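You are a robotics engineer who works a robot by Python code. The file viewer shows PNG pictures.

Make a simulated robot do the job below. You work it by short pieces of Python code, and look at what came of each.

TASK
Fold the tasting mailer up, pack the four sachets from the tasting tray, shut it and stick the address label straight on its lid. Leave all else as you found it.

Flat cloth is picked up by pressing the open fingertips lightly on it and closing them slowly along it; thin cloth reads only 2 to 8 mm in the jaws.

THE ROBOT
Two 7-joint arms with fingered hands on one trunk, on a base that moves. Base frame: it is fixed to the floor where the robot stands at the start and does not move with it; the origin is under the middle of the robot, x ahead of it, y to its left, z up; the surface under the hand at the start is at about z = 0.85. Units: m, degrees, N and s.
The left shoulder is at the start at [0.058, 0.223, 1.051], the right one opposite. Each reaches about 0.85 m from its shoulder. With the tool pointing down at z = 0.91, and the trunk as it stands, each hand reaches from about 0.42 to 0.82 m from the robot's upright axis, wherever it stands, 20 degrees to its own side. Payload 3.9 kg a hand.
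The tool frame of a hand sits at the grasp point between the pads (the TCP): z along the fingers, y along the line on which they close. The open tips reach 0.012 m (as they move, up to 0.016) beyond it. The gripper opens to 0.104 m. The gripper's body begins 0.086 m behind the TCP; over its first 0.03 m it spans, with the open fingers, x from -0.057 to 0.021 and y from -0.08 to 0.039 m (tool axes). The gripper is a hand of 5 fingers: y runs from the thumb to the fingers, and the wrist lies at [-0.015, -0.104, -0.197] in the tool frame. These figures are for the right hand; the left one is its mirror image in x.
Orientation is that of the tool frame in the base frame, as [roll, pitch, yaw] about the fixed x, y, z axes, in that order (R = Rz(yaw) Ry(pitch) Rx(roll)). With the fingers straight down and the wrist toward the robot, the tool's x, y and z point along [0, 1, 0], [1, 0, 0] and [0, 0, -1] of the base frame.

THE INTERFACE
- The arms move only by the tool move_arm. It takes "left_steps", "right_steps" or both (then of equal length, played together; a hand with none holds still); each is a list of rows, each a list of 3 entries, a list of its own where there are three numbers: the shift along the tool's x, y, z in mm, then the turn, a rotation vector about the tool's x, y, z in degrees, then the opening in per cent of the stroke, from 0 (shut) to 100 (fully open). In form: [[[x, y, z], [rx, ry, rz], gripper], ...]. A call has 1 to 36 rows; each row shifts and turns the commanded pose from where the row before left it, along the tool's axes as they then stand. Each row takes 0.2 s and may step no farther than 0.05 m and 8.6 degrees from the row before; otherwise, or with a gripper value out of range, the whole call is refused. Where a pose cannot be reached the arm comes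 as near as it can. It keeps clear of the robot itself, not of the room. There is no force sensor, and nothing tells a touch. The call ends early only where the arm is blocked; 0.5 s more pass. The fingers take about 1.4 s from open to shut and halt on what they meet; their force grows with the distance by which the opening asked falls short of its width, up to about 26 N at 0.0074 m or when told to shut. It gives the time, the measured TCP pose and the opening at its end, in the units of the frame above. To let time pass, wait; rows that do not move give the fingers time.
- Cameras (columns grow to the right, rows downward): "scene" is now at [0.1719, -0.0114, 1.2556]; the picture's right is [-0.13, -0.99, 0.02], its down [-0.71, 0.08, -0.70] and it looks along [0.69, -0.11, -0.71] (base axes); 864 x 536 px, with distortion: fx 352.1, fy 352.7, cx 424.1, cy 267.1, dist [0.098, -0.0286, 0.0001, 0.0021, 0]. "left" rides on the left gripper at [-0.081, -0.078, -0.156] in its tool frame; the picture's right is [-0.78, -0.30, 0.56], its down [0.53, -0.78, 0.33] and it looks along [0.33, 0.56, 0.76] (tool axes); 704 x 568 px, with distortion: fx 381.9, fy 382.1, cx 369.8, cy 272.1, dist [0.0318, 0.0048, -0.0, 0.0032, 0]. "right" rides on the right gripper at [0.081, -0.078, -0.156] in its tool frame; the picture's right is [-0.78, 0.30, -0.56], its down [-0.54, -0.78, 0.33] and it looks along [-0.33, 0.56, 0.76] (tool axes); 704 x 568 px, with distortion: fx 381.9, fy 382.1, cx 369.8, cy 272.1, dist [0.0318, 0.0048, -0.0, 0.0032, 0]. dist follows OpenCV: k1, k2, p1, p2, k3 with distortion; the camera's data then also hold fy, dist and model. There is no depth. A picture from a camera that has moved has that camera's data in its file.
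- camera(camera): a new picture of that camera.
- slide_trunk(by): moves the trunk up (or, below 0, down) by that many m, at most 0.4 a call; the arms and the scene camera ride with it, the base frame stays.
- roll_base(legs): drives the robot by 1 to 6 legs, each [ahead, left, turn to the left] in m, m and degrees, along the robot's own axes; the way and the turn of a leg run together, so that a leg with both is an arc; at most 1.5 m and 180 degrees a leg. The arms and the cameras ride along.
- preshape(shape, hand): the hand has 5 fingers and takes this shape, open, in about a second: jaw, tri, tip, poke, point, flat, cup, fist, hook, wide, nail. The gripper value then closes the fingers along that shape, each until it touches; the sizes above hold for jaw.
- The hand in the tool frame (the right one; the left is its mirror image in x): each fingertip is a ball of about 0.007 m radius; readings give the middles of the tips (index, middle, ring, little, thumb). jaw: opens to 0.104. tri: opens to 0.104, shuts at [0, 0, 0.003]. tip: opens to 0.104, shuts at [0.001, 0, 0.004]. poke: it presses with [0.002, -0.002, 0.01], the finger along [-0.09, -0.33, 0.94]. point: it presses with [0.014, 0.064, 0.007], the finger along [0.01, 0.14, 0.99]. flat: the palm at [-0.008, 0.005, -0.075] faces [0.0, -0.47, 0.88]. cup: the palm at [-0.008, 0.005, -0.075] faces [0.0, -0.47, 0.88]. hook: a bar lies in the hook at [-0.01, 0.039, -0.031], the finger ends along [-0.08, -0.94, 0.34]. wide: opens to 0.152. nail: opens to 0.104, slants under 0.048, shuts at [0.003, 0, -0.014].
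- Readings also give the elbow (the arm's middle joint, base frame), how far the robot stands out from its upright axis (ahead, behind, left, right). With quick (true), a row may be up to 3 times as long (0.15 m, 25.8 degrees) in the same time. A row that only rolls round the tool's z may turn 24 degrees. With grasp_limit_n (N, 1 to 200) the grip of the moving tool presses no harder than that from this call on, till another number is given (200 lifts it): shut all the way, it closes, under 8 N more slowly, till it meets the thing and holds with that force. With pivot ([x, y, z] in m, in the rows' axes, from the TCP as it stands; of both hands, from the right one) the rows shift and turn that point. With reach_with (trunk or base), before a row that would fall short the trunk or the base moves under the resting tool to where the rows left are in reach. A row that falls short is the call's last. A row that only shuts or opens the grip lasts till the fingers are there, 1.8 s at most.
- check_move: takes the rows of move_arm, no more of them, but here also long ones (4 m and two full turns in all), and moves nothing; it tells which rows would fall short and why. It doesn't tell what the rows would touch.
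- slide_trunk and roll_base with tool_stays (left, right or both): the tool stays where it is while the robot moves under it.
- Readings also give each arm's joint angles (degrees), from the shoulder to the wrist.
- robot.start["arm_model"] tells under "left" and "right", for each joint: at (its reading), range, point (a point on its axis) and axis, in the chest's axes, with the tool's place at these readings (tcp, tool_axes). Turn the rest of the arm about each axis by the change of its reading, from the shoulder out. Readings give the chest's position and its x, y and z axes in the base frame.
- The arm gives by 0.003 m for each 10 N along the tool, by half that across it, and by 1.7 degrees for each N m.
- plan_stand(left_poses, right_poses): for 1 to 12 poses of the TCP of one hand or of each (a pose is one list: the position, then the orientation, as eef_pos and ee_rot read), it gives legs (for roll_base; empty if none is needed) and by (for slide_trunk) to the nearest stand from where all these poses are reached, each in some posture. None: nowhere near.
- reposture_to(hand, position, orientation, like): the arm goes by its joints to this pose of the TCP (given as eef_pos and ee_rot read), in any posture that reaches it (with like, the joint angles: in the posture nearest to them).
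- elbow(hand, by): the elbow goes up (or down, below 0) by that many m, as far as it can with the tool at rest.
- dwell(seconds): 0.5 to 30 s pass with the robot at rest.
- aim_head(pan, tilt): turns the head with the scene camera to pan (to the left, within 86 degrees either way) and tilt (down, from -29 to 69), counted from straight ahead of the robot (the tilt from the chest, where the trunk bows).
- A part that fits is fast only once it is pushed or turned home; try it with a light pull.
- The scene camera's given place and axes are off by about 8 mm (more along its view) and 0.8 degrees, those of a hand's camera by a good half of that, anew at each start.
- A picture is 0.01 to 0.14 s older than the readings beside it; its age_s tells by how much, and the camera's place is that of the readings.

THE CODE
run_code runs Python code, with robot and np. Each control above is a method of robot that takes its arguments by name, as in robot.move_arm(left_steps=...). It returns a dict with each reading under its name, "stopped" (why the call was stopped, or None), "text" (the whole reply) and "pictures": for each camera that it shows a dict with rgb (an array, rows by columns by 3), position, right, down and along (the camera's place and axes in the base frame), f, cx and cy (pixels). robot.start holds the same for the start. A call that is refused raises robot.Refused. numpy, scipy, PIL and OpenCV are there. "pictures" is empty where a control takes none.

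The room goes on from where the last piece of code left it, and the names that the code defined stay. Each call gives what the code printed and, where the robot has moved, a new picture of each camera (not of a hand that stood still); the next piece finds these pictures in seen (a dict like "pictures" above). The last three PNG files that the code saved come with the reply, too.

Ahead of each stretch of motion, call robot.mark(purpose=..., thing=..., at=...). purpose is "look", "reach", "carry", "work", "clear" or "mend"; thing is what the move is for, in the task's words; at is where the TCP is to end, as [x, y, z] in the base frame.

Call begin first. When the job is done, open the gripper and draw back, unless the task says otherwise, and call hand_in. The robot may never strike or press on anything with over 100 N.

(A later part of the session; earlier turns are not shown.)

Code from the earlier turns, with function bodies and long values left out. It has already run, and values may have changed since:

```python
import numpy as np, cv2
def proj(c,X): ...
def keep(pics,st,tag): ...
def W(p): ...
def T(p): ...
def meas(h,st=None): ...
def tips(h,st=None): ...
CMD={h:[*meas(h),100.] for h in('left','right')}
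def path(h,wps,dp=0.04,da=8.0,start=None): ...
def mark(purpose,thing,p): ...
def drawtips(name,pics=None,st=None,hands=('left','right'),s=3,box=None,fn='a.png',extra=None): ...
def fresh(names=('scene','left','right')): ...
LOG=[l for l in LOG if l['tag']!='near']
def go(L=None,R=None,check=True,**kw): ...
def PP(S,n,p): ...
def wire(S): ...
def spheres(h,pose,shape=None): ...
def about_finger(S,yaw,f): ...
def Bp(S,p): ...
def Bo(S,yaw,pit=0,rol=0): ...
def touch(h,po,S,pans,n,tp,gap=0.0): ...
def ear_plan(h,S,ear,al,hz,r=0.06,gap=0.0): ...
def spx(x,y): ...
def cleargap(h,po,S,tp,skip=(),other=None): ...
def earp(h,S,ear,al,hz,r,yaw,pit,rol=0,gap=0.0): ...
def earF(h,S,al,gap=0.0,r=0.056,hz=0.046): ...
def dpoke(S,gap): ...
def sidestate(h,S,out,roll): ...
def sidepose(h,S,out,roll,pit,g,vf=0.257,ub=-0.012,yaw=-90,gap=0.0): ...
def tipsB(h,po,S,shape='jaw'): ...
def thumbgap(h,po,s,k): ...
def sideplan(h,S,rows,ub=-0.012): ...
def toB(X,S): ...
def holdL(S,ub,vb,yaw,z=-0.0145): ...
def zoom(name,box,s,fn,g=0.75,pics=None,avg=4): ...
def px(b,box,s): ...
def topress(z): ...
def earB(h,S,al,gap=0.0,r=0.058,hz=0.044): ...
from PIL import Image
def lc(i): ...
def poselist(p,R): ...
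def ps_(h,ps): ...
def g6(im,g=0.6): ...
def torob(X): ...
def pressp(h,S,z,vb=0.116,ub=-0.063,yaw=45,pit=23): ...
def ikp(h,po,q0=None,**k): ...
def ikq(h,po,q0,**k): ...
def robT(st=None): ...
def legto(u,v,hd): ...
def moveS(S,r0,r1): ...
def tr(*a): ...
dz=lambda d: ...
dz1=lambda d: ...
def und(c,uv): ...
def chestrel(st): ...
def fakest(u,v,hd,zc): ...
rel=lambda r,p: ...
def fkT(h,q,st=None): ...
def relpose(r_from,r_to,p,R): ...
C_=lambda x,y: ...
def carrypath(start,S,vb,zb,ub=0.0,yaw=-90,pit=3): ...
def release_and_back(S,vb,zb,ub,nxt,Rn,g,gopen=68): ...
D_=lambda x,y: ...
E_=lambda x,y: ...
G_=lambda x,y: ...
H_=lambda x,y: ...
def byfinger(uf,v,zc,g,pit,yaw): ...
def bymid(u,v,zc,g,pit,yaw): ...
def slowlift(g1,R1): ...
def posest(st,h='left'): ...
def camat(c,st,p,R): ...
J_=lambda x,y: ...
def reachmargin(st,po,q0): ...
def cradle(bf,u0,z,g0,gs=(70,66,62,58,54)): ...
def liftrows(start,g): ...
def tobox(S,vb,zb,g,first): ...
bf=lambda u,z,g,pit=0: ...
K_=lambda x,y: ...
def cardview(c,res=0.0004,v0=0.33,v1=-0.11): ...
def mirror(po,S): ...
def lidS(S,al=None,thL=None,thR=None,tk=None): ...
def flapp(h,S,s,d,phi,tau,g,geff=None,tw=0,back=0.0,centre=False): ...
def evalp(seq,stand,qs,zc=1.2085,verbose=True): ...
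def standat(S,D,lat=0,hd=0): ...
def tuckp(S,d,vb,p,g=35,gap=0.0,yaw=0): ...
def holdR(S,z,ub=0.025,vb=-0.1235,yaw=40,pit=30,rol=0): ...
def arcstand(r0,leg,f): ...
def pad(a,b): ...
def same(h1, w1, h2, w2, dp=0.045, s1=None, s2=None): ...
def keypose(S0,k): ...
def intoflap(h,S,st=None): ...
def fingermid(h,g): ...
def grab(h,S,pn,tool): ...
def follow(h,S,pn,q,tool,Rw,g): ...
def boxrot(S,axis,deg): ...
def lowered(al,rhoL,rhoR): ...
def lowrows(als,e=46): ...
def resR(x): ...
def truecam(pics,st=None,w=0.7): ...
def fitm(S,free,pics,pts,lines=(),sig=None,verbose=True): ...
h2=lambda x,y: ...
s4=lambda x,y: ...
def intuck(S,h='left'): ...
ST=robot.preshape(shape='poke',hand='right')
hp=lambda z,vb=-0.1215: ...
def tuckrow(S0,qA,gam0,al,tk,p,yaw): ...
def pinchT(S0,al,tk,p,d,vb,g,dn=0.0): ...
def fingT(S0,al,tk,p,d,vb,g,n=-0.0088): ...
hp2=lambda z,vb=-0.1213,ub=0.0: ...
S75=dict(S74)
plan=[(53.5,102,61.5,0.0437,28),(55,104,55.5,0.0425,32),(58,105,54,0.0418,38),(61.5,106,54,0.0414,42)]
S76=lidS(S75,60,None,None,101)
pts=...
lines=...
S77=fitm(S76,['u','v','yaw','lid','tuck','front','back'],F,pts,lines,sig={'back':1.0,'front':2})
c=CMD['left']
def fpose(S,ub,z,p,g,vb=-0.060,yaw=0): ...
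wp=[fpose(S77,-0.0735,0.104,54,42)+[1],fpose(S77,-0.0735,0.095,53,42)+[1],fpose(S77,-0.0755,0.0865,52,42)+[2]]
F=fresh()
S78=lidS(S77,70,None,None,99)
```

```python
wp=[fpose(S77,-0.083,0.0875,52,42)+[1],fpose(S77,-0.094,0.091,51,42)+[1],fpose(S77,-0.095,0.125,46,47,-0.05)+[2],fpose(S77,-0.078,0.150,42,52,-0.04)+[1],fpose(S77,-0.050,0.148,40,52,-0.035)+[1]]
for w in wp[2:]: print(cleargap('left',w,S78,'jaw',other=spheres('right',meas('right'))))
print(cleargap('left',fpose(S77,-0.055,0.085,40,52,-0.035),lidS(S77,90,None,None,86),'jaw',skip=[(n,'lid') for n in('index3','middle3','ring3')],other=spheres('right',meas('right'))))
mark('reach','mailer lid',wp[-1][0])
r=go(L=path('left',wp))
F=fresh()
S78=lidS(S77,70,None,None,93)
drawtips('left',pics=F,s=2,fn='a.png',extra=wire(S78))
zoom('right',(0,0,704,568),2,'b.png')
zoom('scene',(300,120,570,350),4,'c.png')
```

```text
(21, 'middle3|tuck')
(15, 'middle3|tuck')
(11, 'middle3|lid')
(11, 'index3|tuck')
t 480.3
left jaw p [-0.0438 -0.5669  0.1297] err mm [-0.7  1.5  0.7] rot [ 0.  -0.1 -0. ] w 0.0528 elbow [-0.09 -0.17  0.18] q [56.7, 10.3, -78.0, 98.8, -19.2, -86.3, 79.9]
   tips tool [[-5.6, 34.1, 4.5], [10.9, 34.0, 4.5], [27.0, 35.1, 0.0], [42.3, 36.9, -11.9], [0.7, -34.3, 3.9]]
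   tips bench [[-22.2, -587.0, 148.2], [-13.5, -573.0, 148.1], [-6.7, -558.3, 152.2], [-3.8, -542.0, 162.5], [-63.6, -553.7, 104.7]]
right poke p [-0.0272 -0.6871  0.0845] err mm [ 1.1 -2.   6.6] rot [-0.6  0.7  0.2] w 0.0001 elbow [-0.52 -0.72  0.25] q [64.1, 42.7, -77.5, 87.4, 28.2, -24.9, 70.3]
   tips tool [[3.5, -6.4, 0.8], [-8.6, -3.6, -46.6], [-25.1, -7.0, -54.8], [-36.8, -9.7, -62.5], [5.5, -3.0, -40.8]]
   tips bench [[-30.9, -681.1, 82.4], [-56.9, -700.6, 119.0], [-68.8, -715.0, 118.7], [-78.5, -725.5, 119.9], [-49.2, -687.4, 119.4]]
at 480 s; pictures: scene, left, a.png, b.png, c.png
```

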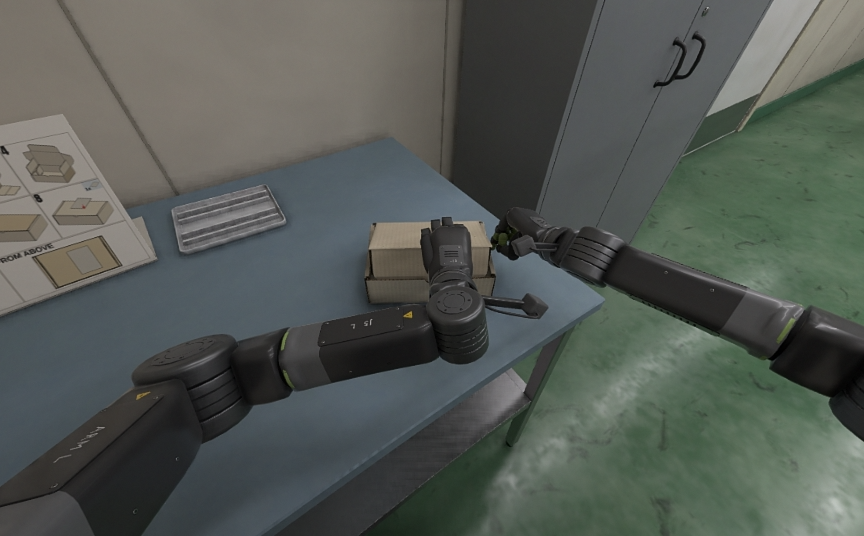

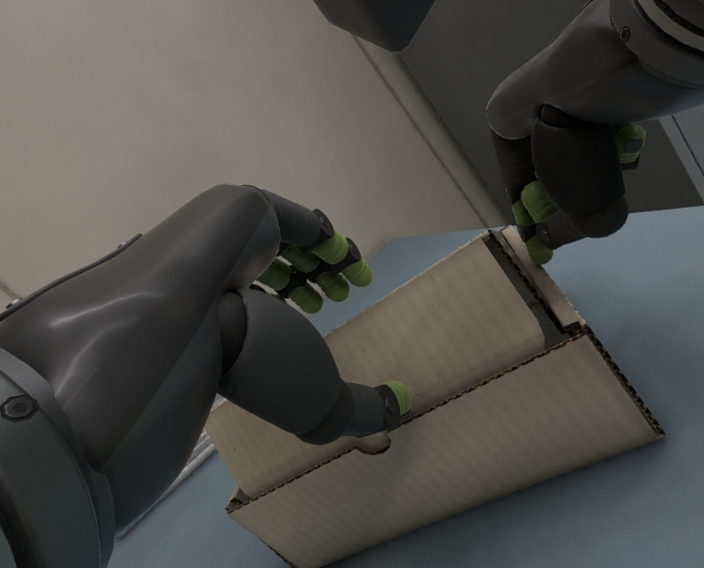

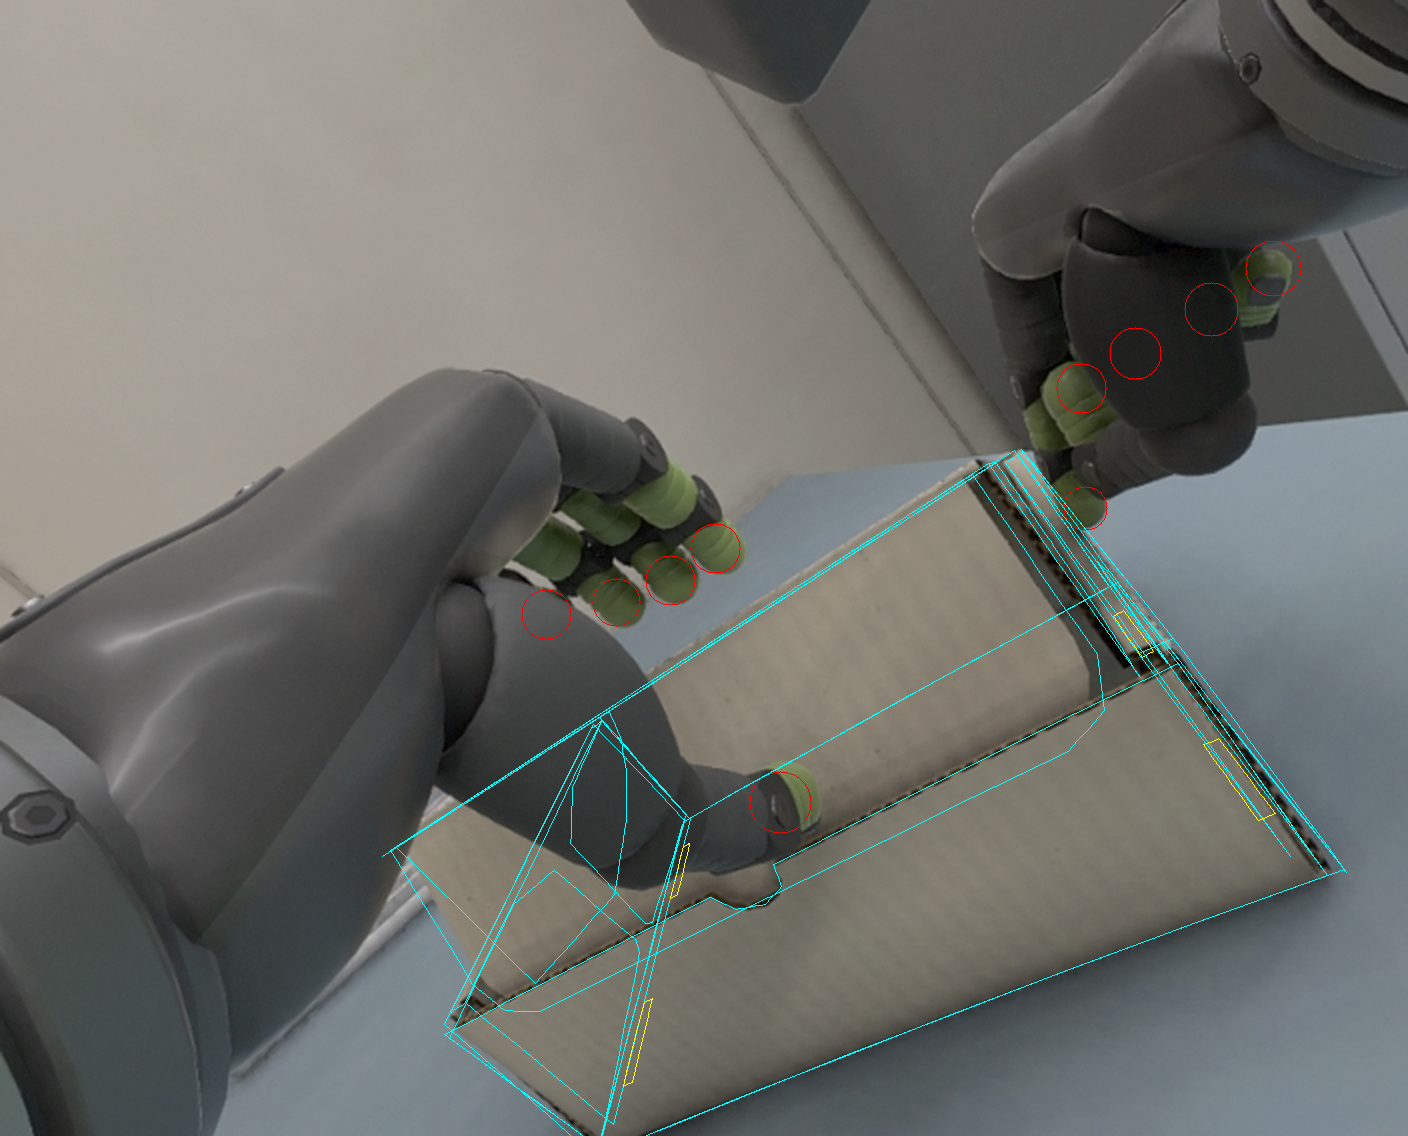

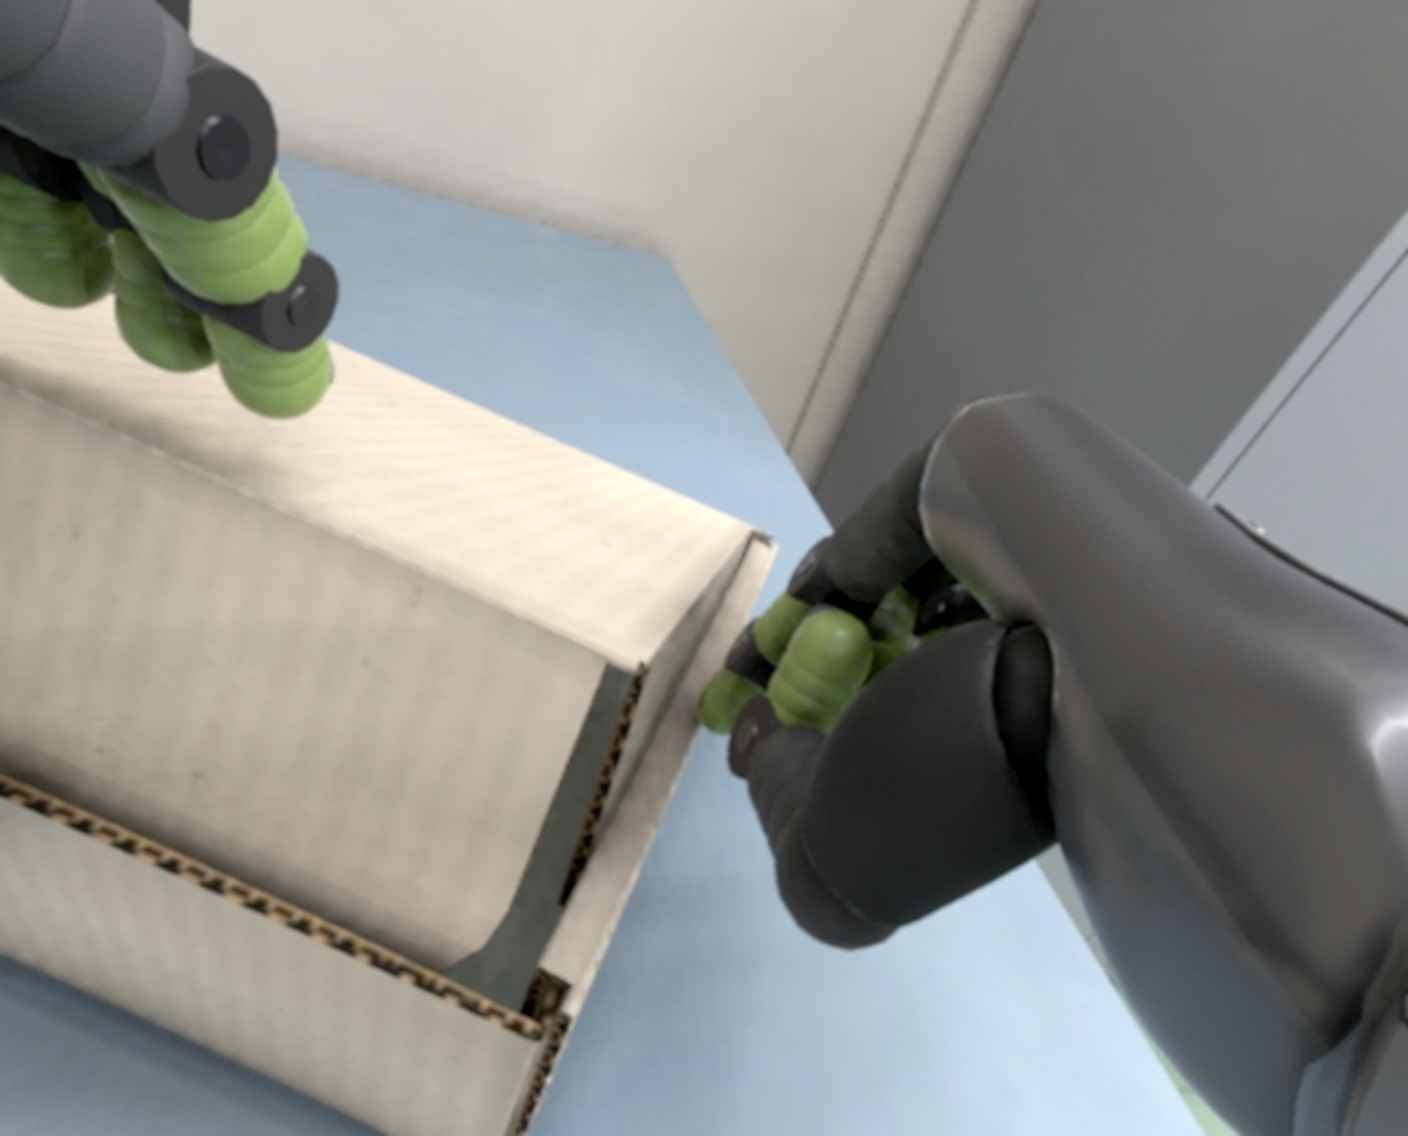

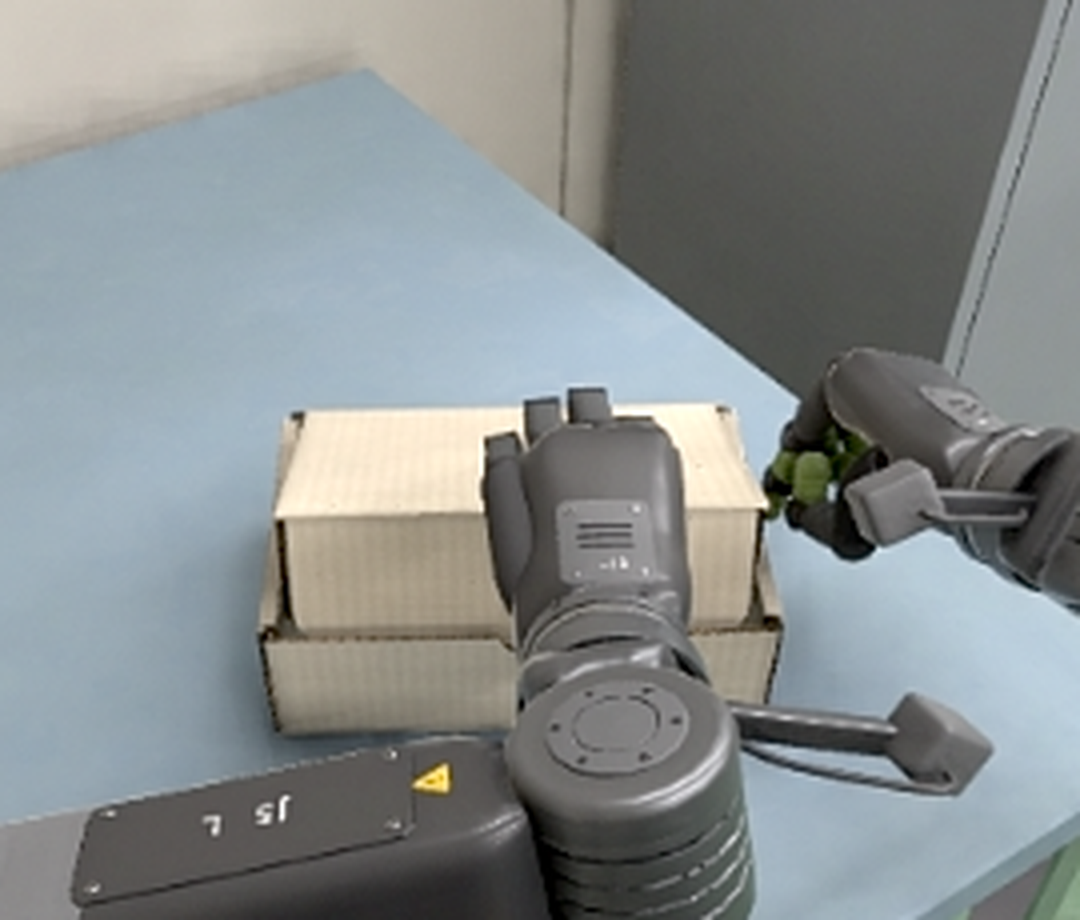

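```python
wl=[fpose(S77,-0.047,0.134,40,52,-0.035)+[1],fpose(S77,-0.050,0.122,40,52,-0.035)+[1],fpose(S77,-0.053,0.110,40,52,-0.035)+[1],fpose(S77,-0.055,0.098,40,52,-0.035)+[1],fpose(S77,-0.056,0.089,40,52,-0.035)+[1],fpose(S77,-0.056,0.083,40,52,-0.035)+[2]]
L_=path('left',wl)
c=CMD['right']
wr=[[c[0],c[1],0,2],hp2(0.084,-0.1215)+[1],hp2(0.092,-0.123)+[1],hp2(0.105,-0.135)+[1],hp2(0.125,-0.165,-0.01)+[2]]
R_=path('right',wr); print(len(L_),len(R_))
mark('work','mailer lid',wl[-1][0])
r=go(L=L_,R=R_)
F=fresh()
S79=lidS(S77,90,None,None,86)
drawtips('left',pics=F,s=2,fn='a.png',extra=wire(S79))
zoom('right',(0,0,704,568),2,'b.png')
zoom('scene',(300,120,570,350),4,'c.png')
print(np.round(toB(W(np.array(tips('left'))),S77)*1000,1))
```

```text
7 7
t 482.3
left jaw p [-0.0487 -0.5647  0.0639] err mm [-0.5  0.5 -0.1] rot [-0.  -0.1  0.1] w 0.054 elbow [-0.11 -0.16  0.15] q [51.3, 10.2, -81.8, 93.3, -25.6, -82.1, 86.2]
   tips tool [[-5.6, 34.1, 4.5], [11.7, 35.0, 4.0], [27.0, 35.1, 0.0], [42.3, 36.9, -11.9], [0.7, -34.3, 3.9]]
   tips bench [[-27.2, -584.9, 82.4], [-17.6, -570.5, 83.3], [-11.6, -556.2, 86.5], [-8.7, -539.9, 96.7], [-68.4, -551.4, 38.9]]
right poke p [-0.0608 -0.7173  0.1265] err mm [0.5 0.5 0.1] rot [-0.1  0.2  0.2] w 0.0001 elbow [-0.55 -0.73  0.29] q [72.2, 50.9, -83.1, 92.4, 39.4, -23.8, 65.6]
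   tips tool [[2.5, -2.6, 1.5], [-8.6, -3.6, -46.6], [-25.1, -7.0, -54.8], [-36.8, -9.7, -62.5], [5.9, -4.4, -41.2]]
   tips bench [[-61.4, -713.7, 125.0], [-90.1, -730.7, 161.4], [-102.0, -745.1, 161.3], [-111.7, -755.6, 162.6], [-83.6, -716.6, 161.6]]
[[ -56.2  -43.    82.4]
 [ -55.8  -25.7   83.3]
 [ -58.2  -10.4   86.5]
 [ -64.4    4.9   96.7]
 [-108.9  -36.5   38.9]]
at 482 s; pictures: scene, right, left, a.png, b.png, c.png
```

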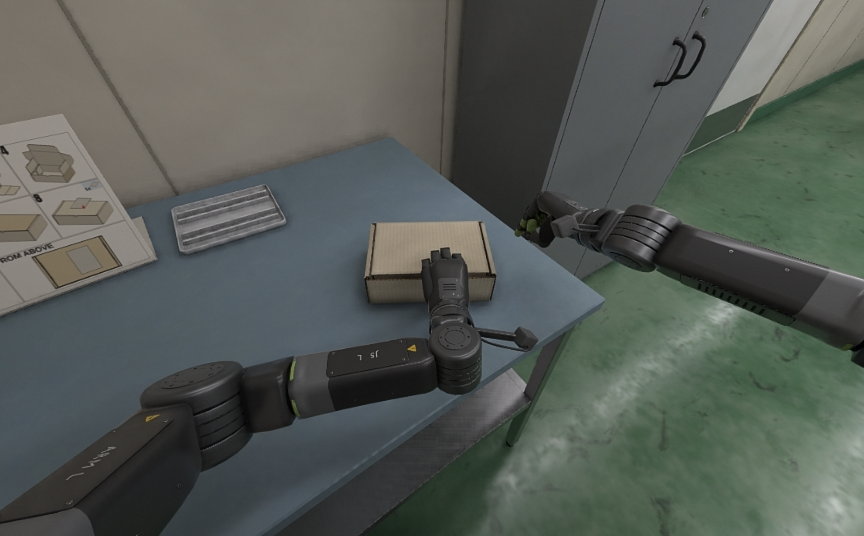

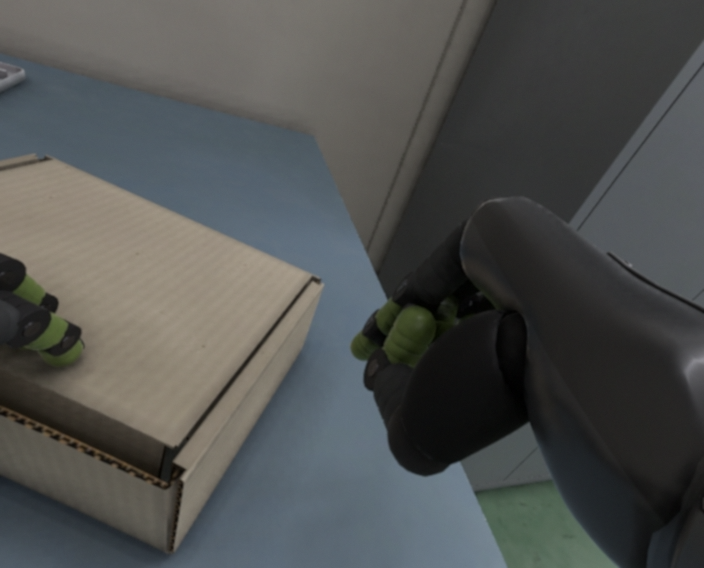

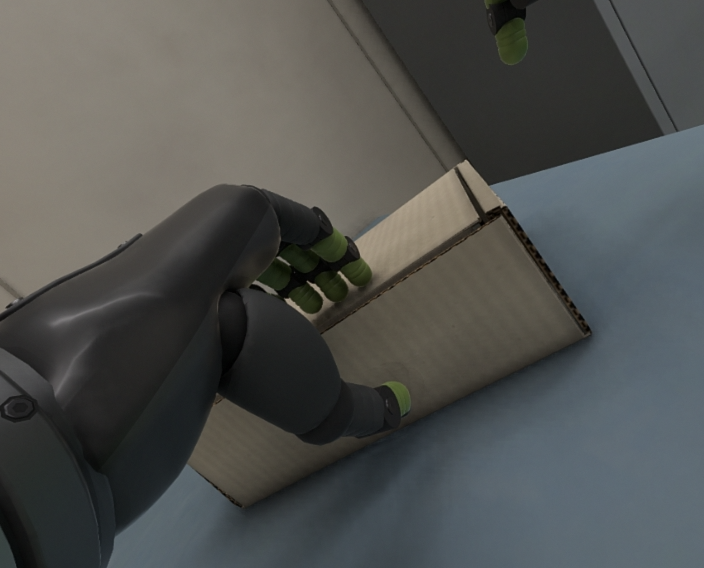

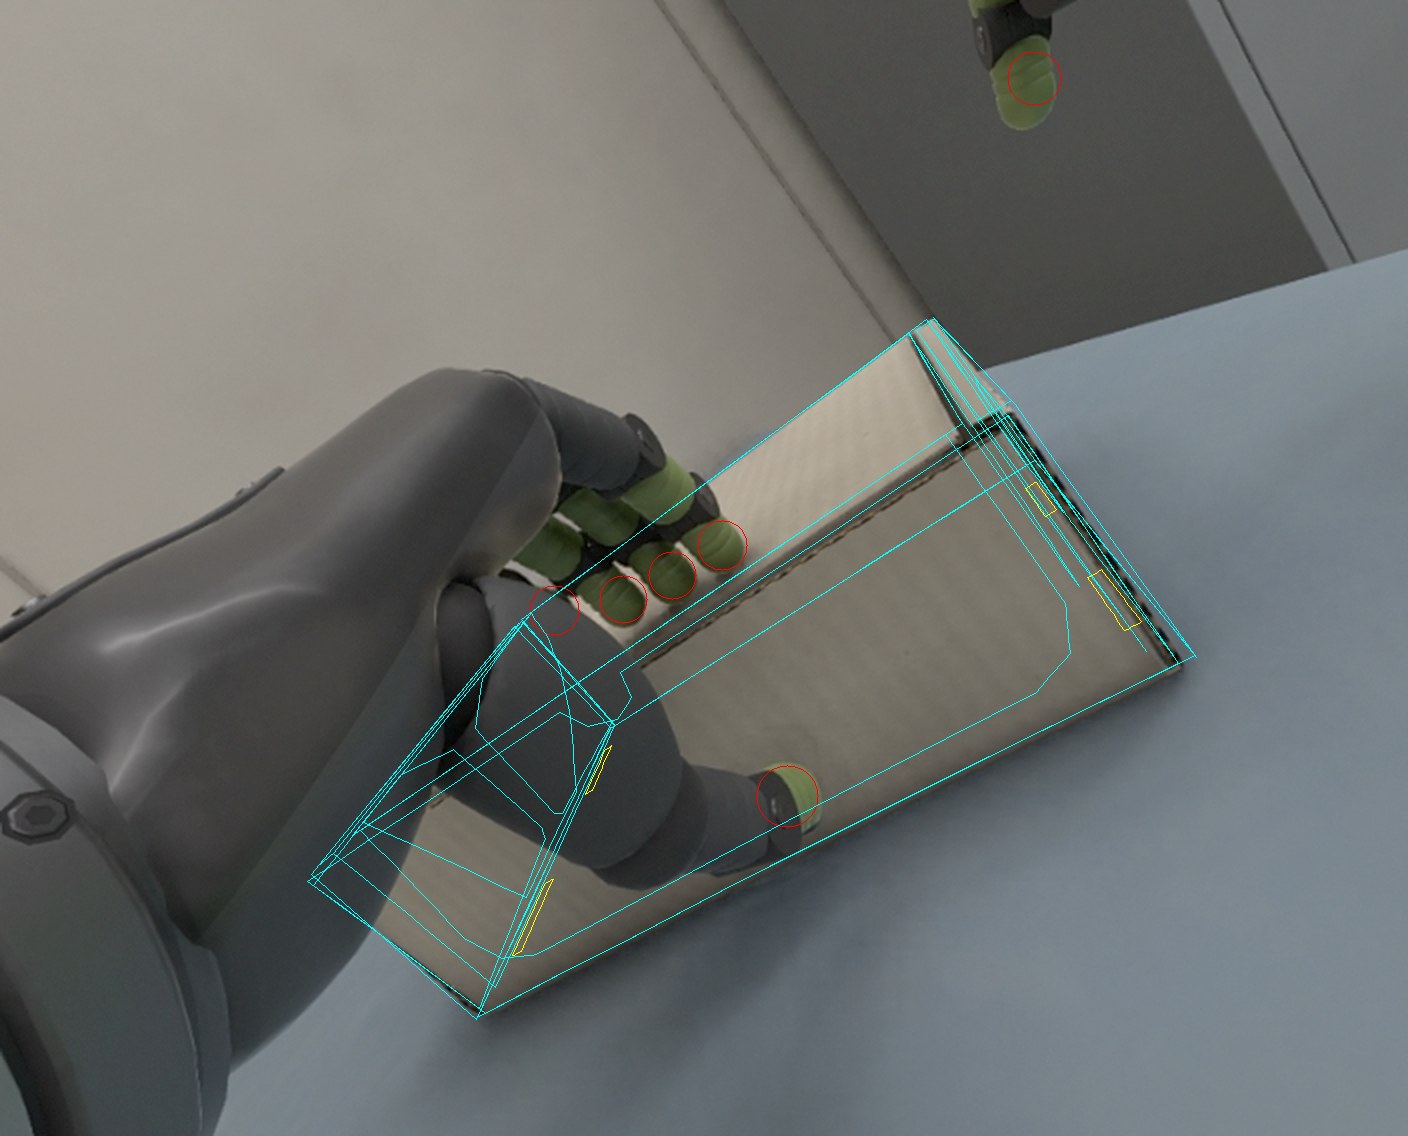

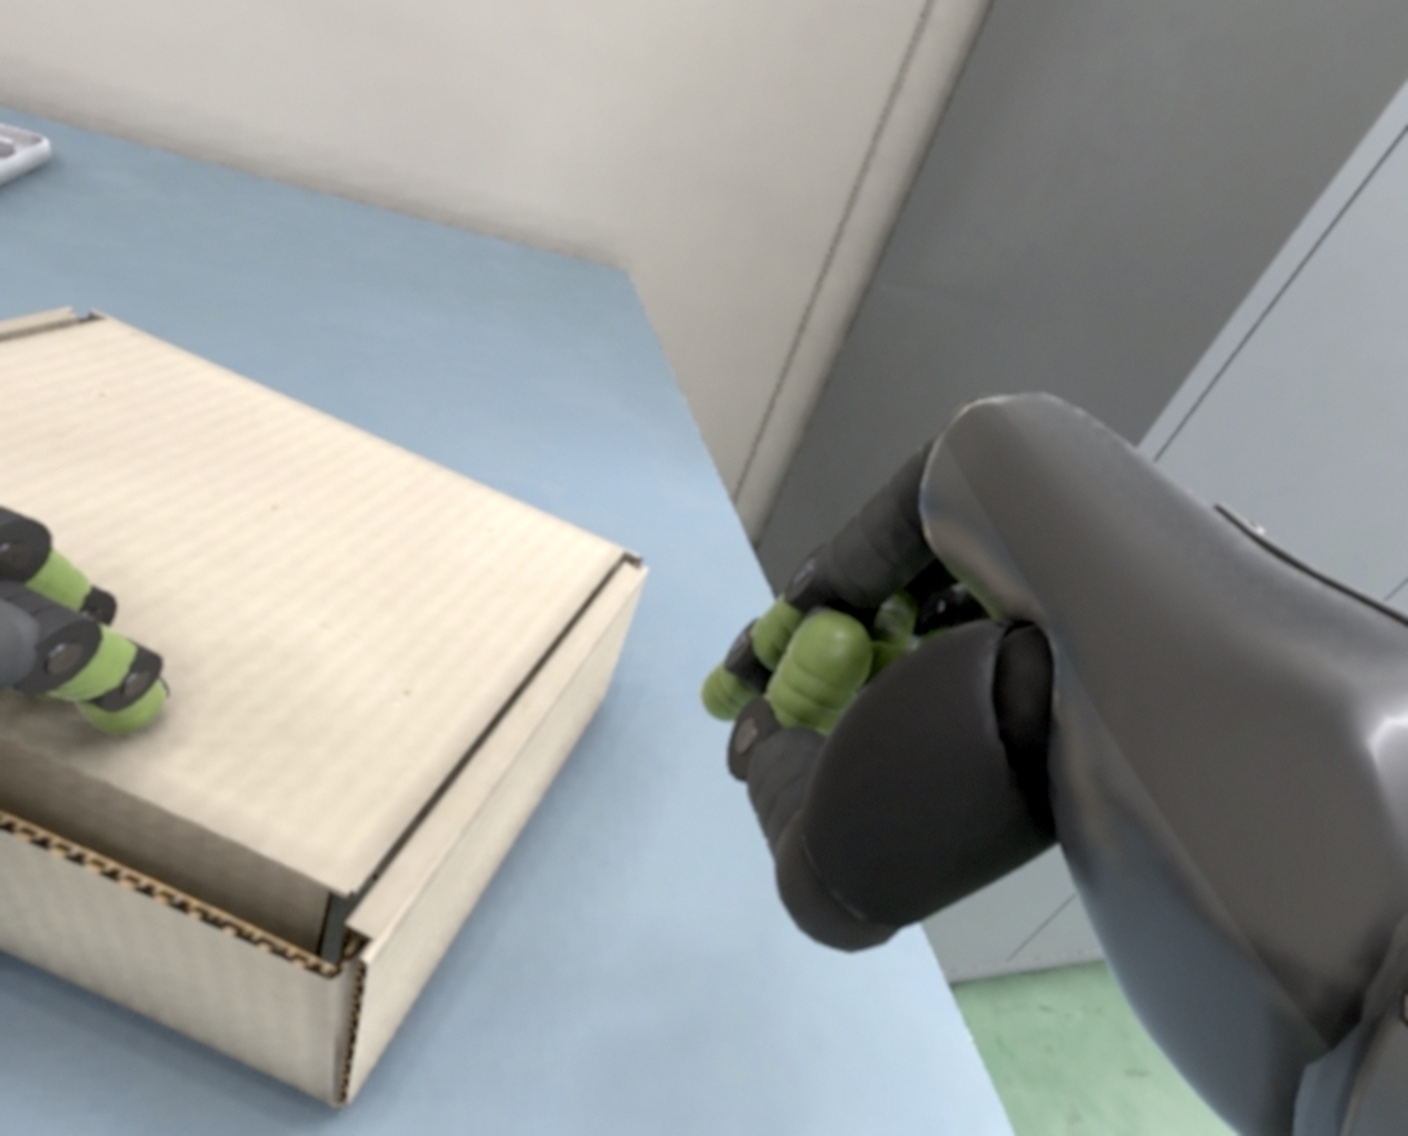

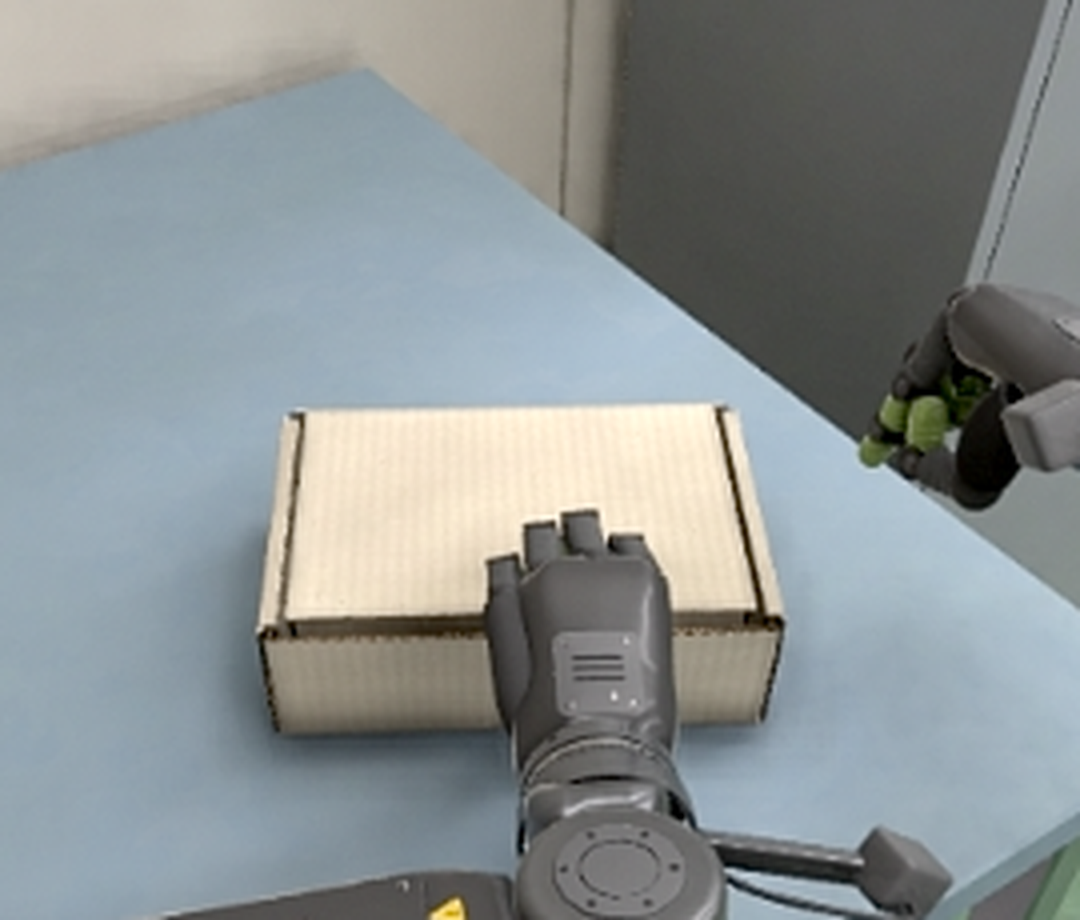

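```python
mark('work','mailer lid',fpose(S77,-0.056,0.077,40,52,-0.035)[0])
r=go(L=path('left',[fpose(S77,-0.056,0.077,40,52,-0.035)+[2],fpose(S77,-0.056,0.077,40,52,-0.035)+[2]]))
print(np.round(toB(W(np.array(tips('left'))),S77)*1000,1))
zoom('right',(0,284,420,568),3,'a.png')
wl=[fpose(S77,-0.056,0.090,40,52,-0.035)+[2],fpose(S77,-0.062,0.125,40,52,-0.02)+[2]]
mark('clear','mailer lid',wl[-1][0])
r=go(L=path('left',wl))
F=fresh()
zoom('right',(0,284,420,568),3,'b.png')
zoom('scene',(300,120,570,350),4,'c.png')
```

```text
t 483.5
left jaw p [-0.0506 -0.5655  0.0616] err mm [-2.3 -0.3  3.6] rot [-0.4 -0.1  0.1] w 0.0545 elbow [-0.11 -0.15  0.15] q [50.9, 10.0, -82.1, 92.6, -26.5, -81.7, 86.8]
   tips tool [[-5.6, 34.1, 4.5], [10.0, 34.7, 2.4], [27.0, 35.1, 0.0], [42.3, 36.9, -11.9], [0.7, -34.3, 3.9]]
   tips bench [[-29.1, -585.6, 80.3], [-21.6, -571.9, 82.3], [-13.6, -556.9, 84.3], [-10.8, -540.5, 94.6], [-70.2, -552.3, 36.4]]
right poke p [-0.0613 -0.7173  0.1263] err mm [-0.   0.5 -0.1] rot [-0.1  0.2  0.2] w 0.0001 elbow [-0.55 -0.73  0.29] q [72.3, 50.9, -83.2, 92.3, 39.6, -23.7, 65.5]
   tips tool [[2.5, -2.6, 1.5], [-8.6, -3.6, -46.6], [-25.1, -7.0, -54.8], [-36.8, -9.7, -62.5], [5.9, -4.4, -41.2]]
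   tips bench [[-61.9, -713.7, 124.8], [-90.6, -730.7, 161.2], [-102.6, -745.1, 161.1], [-112.2, -755.6, 162.4], [-84.2, -716.6, 161.4]]
[[ -57.4  -44.6   80.3]
 [ -58.3  -29.    82.3]
 [ -59.5  -12.    84.3]
 [ -65.9    3.3   94.6]
 [-109.9  -38.2   36.4]]
t 485.6
left jaw p [-0.0465 -0.5495  0.1064] err mm [-1.1 -0.2  0.4] rot [ 0.2 -0.1  0.1] w 0.0536 elbow [-0.09 -0.15  0.16] q [53.8, 12.8, -79.3, 100.9, -21.8, -86.0, 81.5]
   tips tool [[-5.6, 34.1, 4.5], [11.4, 33.5, 3.7], [27.0, 35.1, 0.0], [42.3, 36.9, -11.9], [0.7, -34.3, 3.9]]
   tips bench [[-24.8, -569.7, 124.8], [-16.6, -554.8, 125.0], [-9.3, -541.0, 128.9], [-6.4, -524.7, 139.2], [-66.3, -536.2, 81.4]]
right poke p [-0.0611 -0.7174  0.1263] err mm [ 0.3  0.4 -0.1] rot [-0.1  0.2  0.2] w 0.0001 elbow [-0.55 -0.73  0.29] q [72.3, 51.0, -83.1, 92.5, 39.5, -23.8, 65.6]
   tips tool [[2.5, -2.6, 1.5], [-8.6, -3.6, -46.6], [-25.1, -7.0, -54.8], [-36.8, -9.7, -62.5], [5.9, -4.4, -41.2]]
   tips bench [[-61.6, -713.8, 124.8], [-90.4, -730.8, 161.2], [-102.3, -745.3, 161.1], [-111.9, -755.7, 162.4], [-83.9, -716.7, 161.4]]
at 486 s; pictures: scene, left, a.png, b.png, c.png
```

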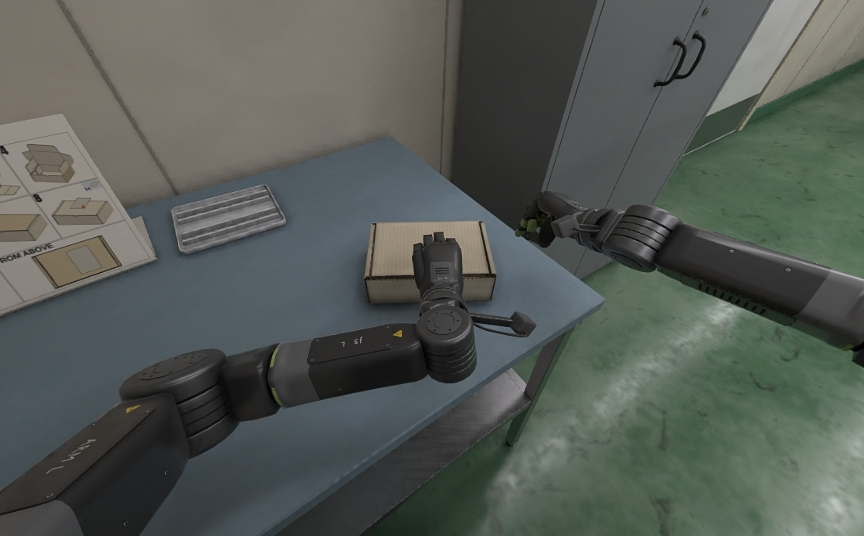

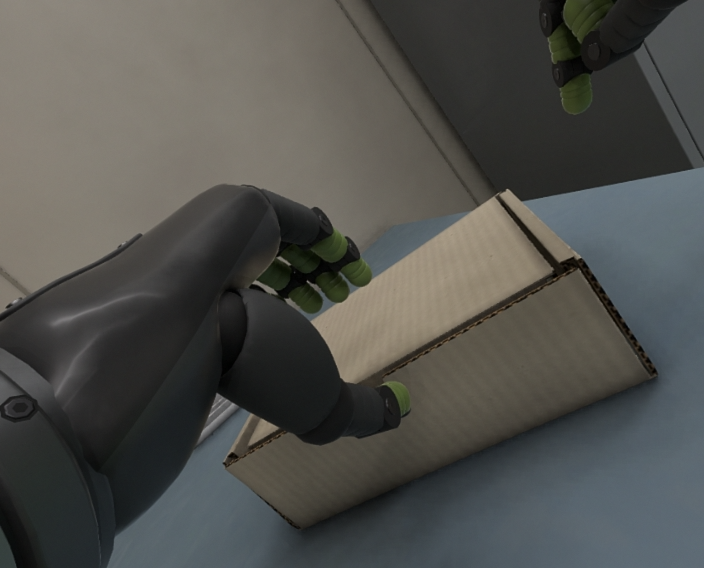

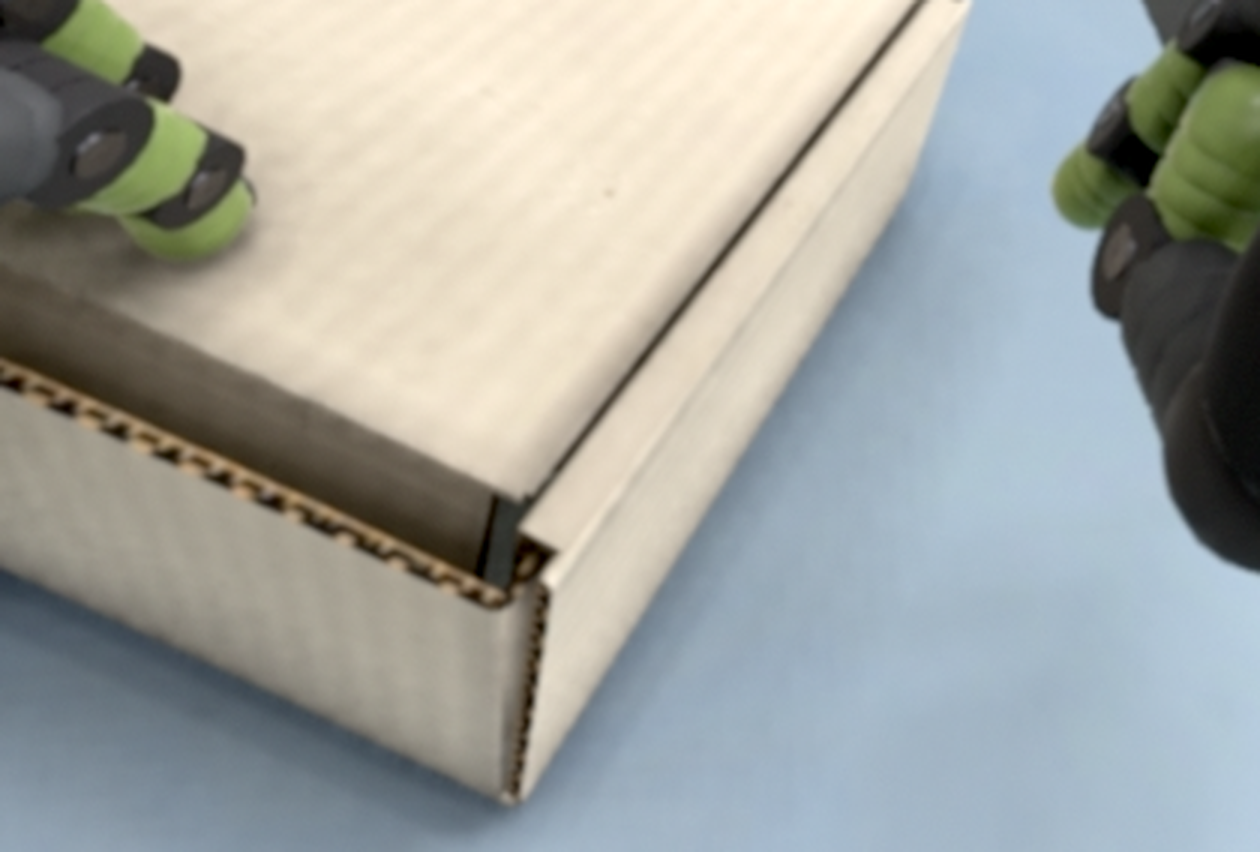

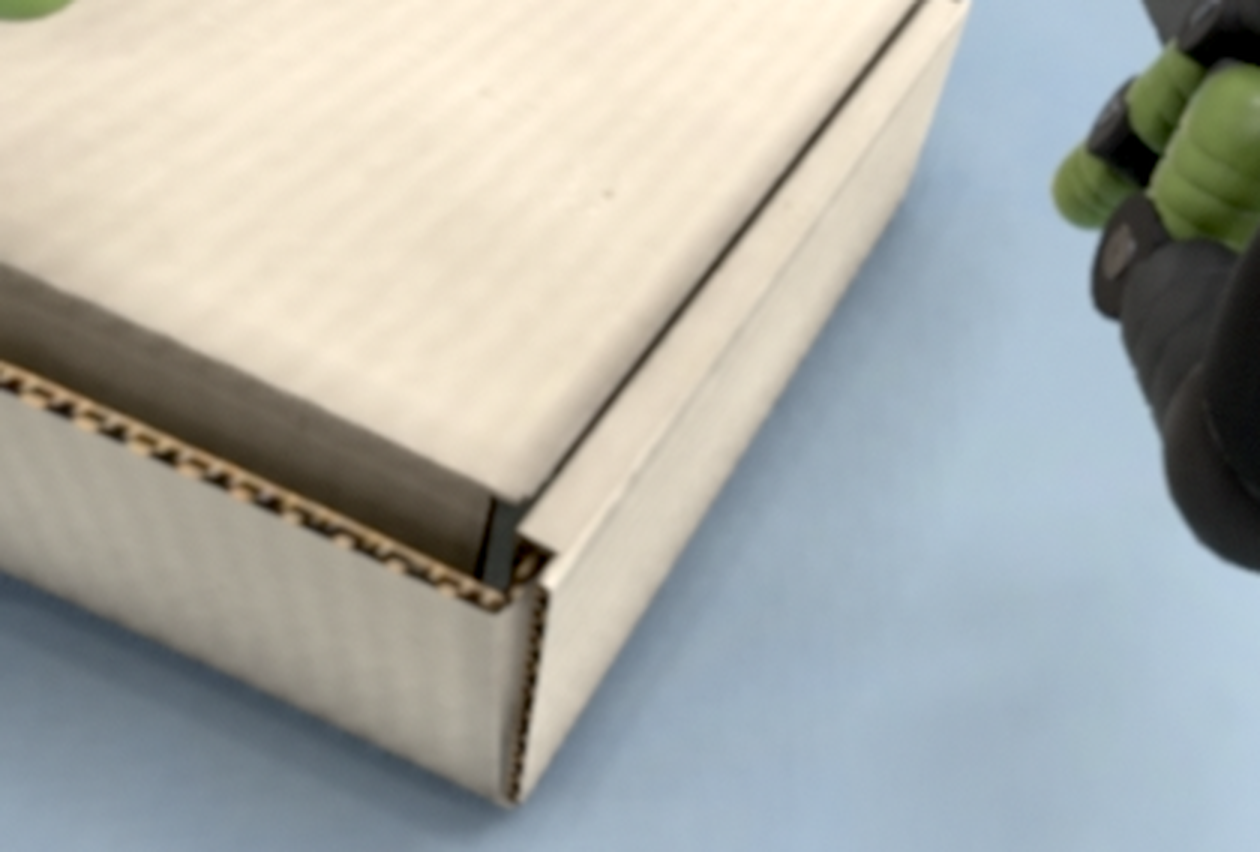

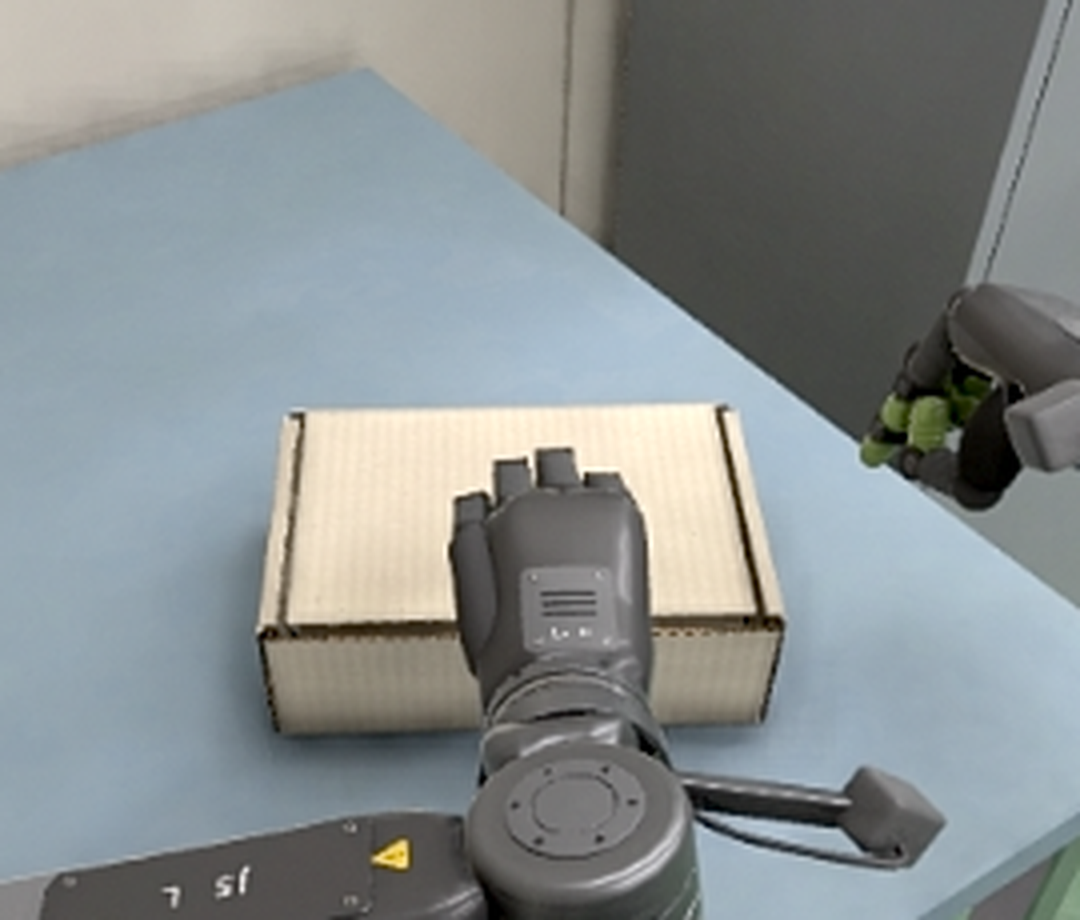

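```python
keep(F,ST,'shut')
print(len(LOG))
X=W(np.array([0.22,0.275,0.06]))
for i in range(len(LOG)):
    try:
        cs=lc(i)
    except Exception as e:
        print(i,'err',e); continue
    cs=cs if isinstance(cs,dict) and 'rgb' not in cs else {'scene':cs}
    for n,c in cs.items():
        uv=proj(c,X)[0]; H,Wd=c['rgb'].shape[:2]
        if 0<uv[0]<Wd and 0<uv[1]<H and np.dot(X-c['position'],c['along'])>0.1: print(i,n,np.round(uv),round(float(np.linalg.norm(X-c['position'])),2),np.round(T(c['position']),2))
```

```text
153
0 scene [282. 151.] 0.78 [-0.34 -0.13  0.41]
2 scene [453.  43.] 0.53 [-0.2   0.19  0.37]
3 scene [168. 291.] 0.97 [-0.45 -0.2   0.58]
5 scene [356. 268.] 0.62 [-0.13  0.05  0.52]
6 scene [168. 290.] 0.97 [-0.45 -0.2   0.58]
9 scene [176. 277.] 1.0 [-0.49 -0.2   0.58]
11 scene [133. 101.] 0.34 [-0.06  0.12  0.18]
12 scene [177. 277.] 1.0 [-0.49 -0.2   0.58]
15 scene [177. 277.] 1.0 [-0.49 -0.2   0.58]
18 scene [176. 253.] 1.09 [-0.59 -0.24  0.58]
20 scene [425. 104.] 1.03 [-0.24 -0.63  0.22]
21 scene [176. 252.] 1.09 [-0.59 -0.24  0.58]
23 scene [535. 134.] 0.76 [-0.29 -0.27  0.19]
24 scene [176. 252.] 1.09 [-0.59 -0.24  0.58]
26 scene [535. 165.] 0.77 [-0.27 -0.29  0.2 ]
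27 scene [177. 252.] 1.09 [-0.59 -0.24  0.58]
29 scene [598.  49.] 0.83 [-0.29 -0.37  0.17]
57 scene [184.  88.] 1.03 [-0.4  -0.39  0.54]
58 scene [286. 326.] 0.58 [ 0.03 -0.18  0.37]
at 486 s; pictures: none, as the robot has not moved
```

```python
def crop(i,X,half,s):
    c=lc(i); uv=proj(c,X)[0].astype(int); H,Wd=c['rgb'].shape[:2]
    x0=int(np.clip(uv[0]-half,0,Wd-2*half)); y0=int(np.clip(uv[1]-half,0,H-2*half))
    im=c['rgb'][y0:y0+2*half,x0:x0+2*half].astype(float); lo,hi=np.percentile(im,0.3),np.percentile(im,99.9); im=np.clip((im-lo)/(hi-lo),0,1)**0.7*255
    print(i,LOG[i]['name'],x0,y0,s)
    return np.array(Image.fromarray(im.astype(np.uint8)).resize((2*half*s,2*half*s),Image.LANCZOS))
Image.fromarray(np.vstack([np.hstack([crop(0,X,60,6),crop(2,X,90,4)]),np.hstack([crop(5,X,90,4),crop(58,X,90,4)])])).save('a.png')
Image.fromarray(np.vstack([np.hstack([crop(11,X,120,3),crop(23,X,60,6)]),np.hstack([crop(26,X,60,6),crop(3,X,60,6)])])).save('b.png')
Image.fromarray(cardview(lc(58))).save('c.png')
```

```text
0 scene 221 91 6
2 left 363 0 4
5 left 265 178 4
58 left 195 235 4
11 left 12 0 3
23 right 474 73 6
26 right 475 104 6
3 scene 108 230 6
at 486 s; pictures: a.png, b.png, c.png
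```

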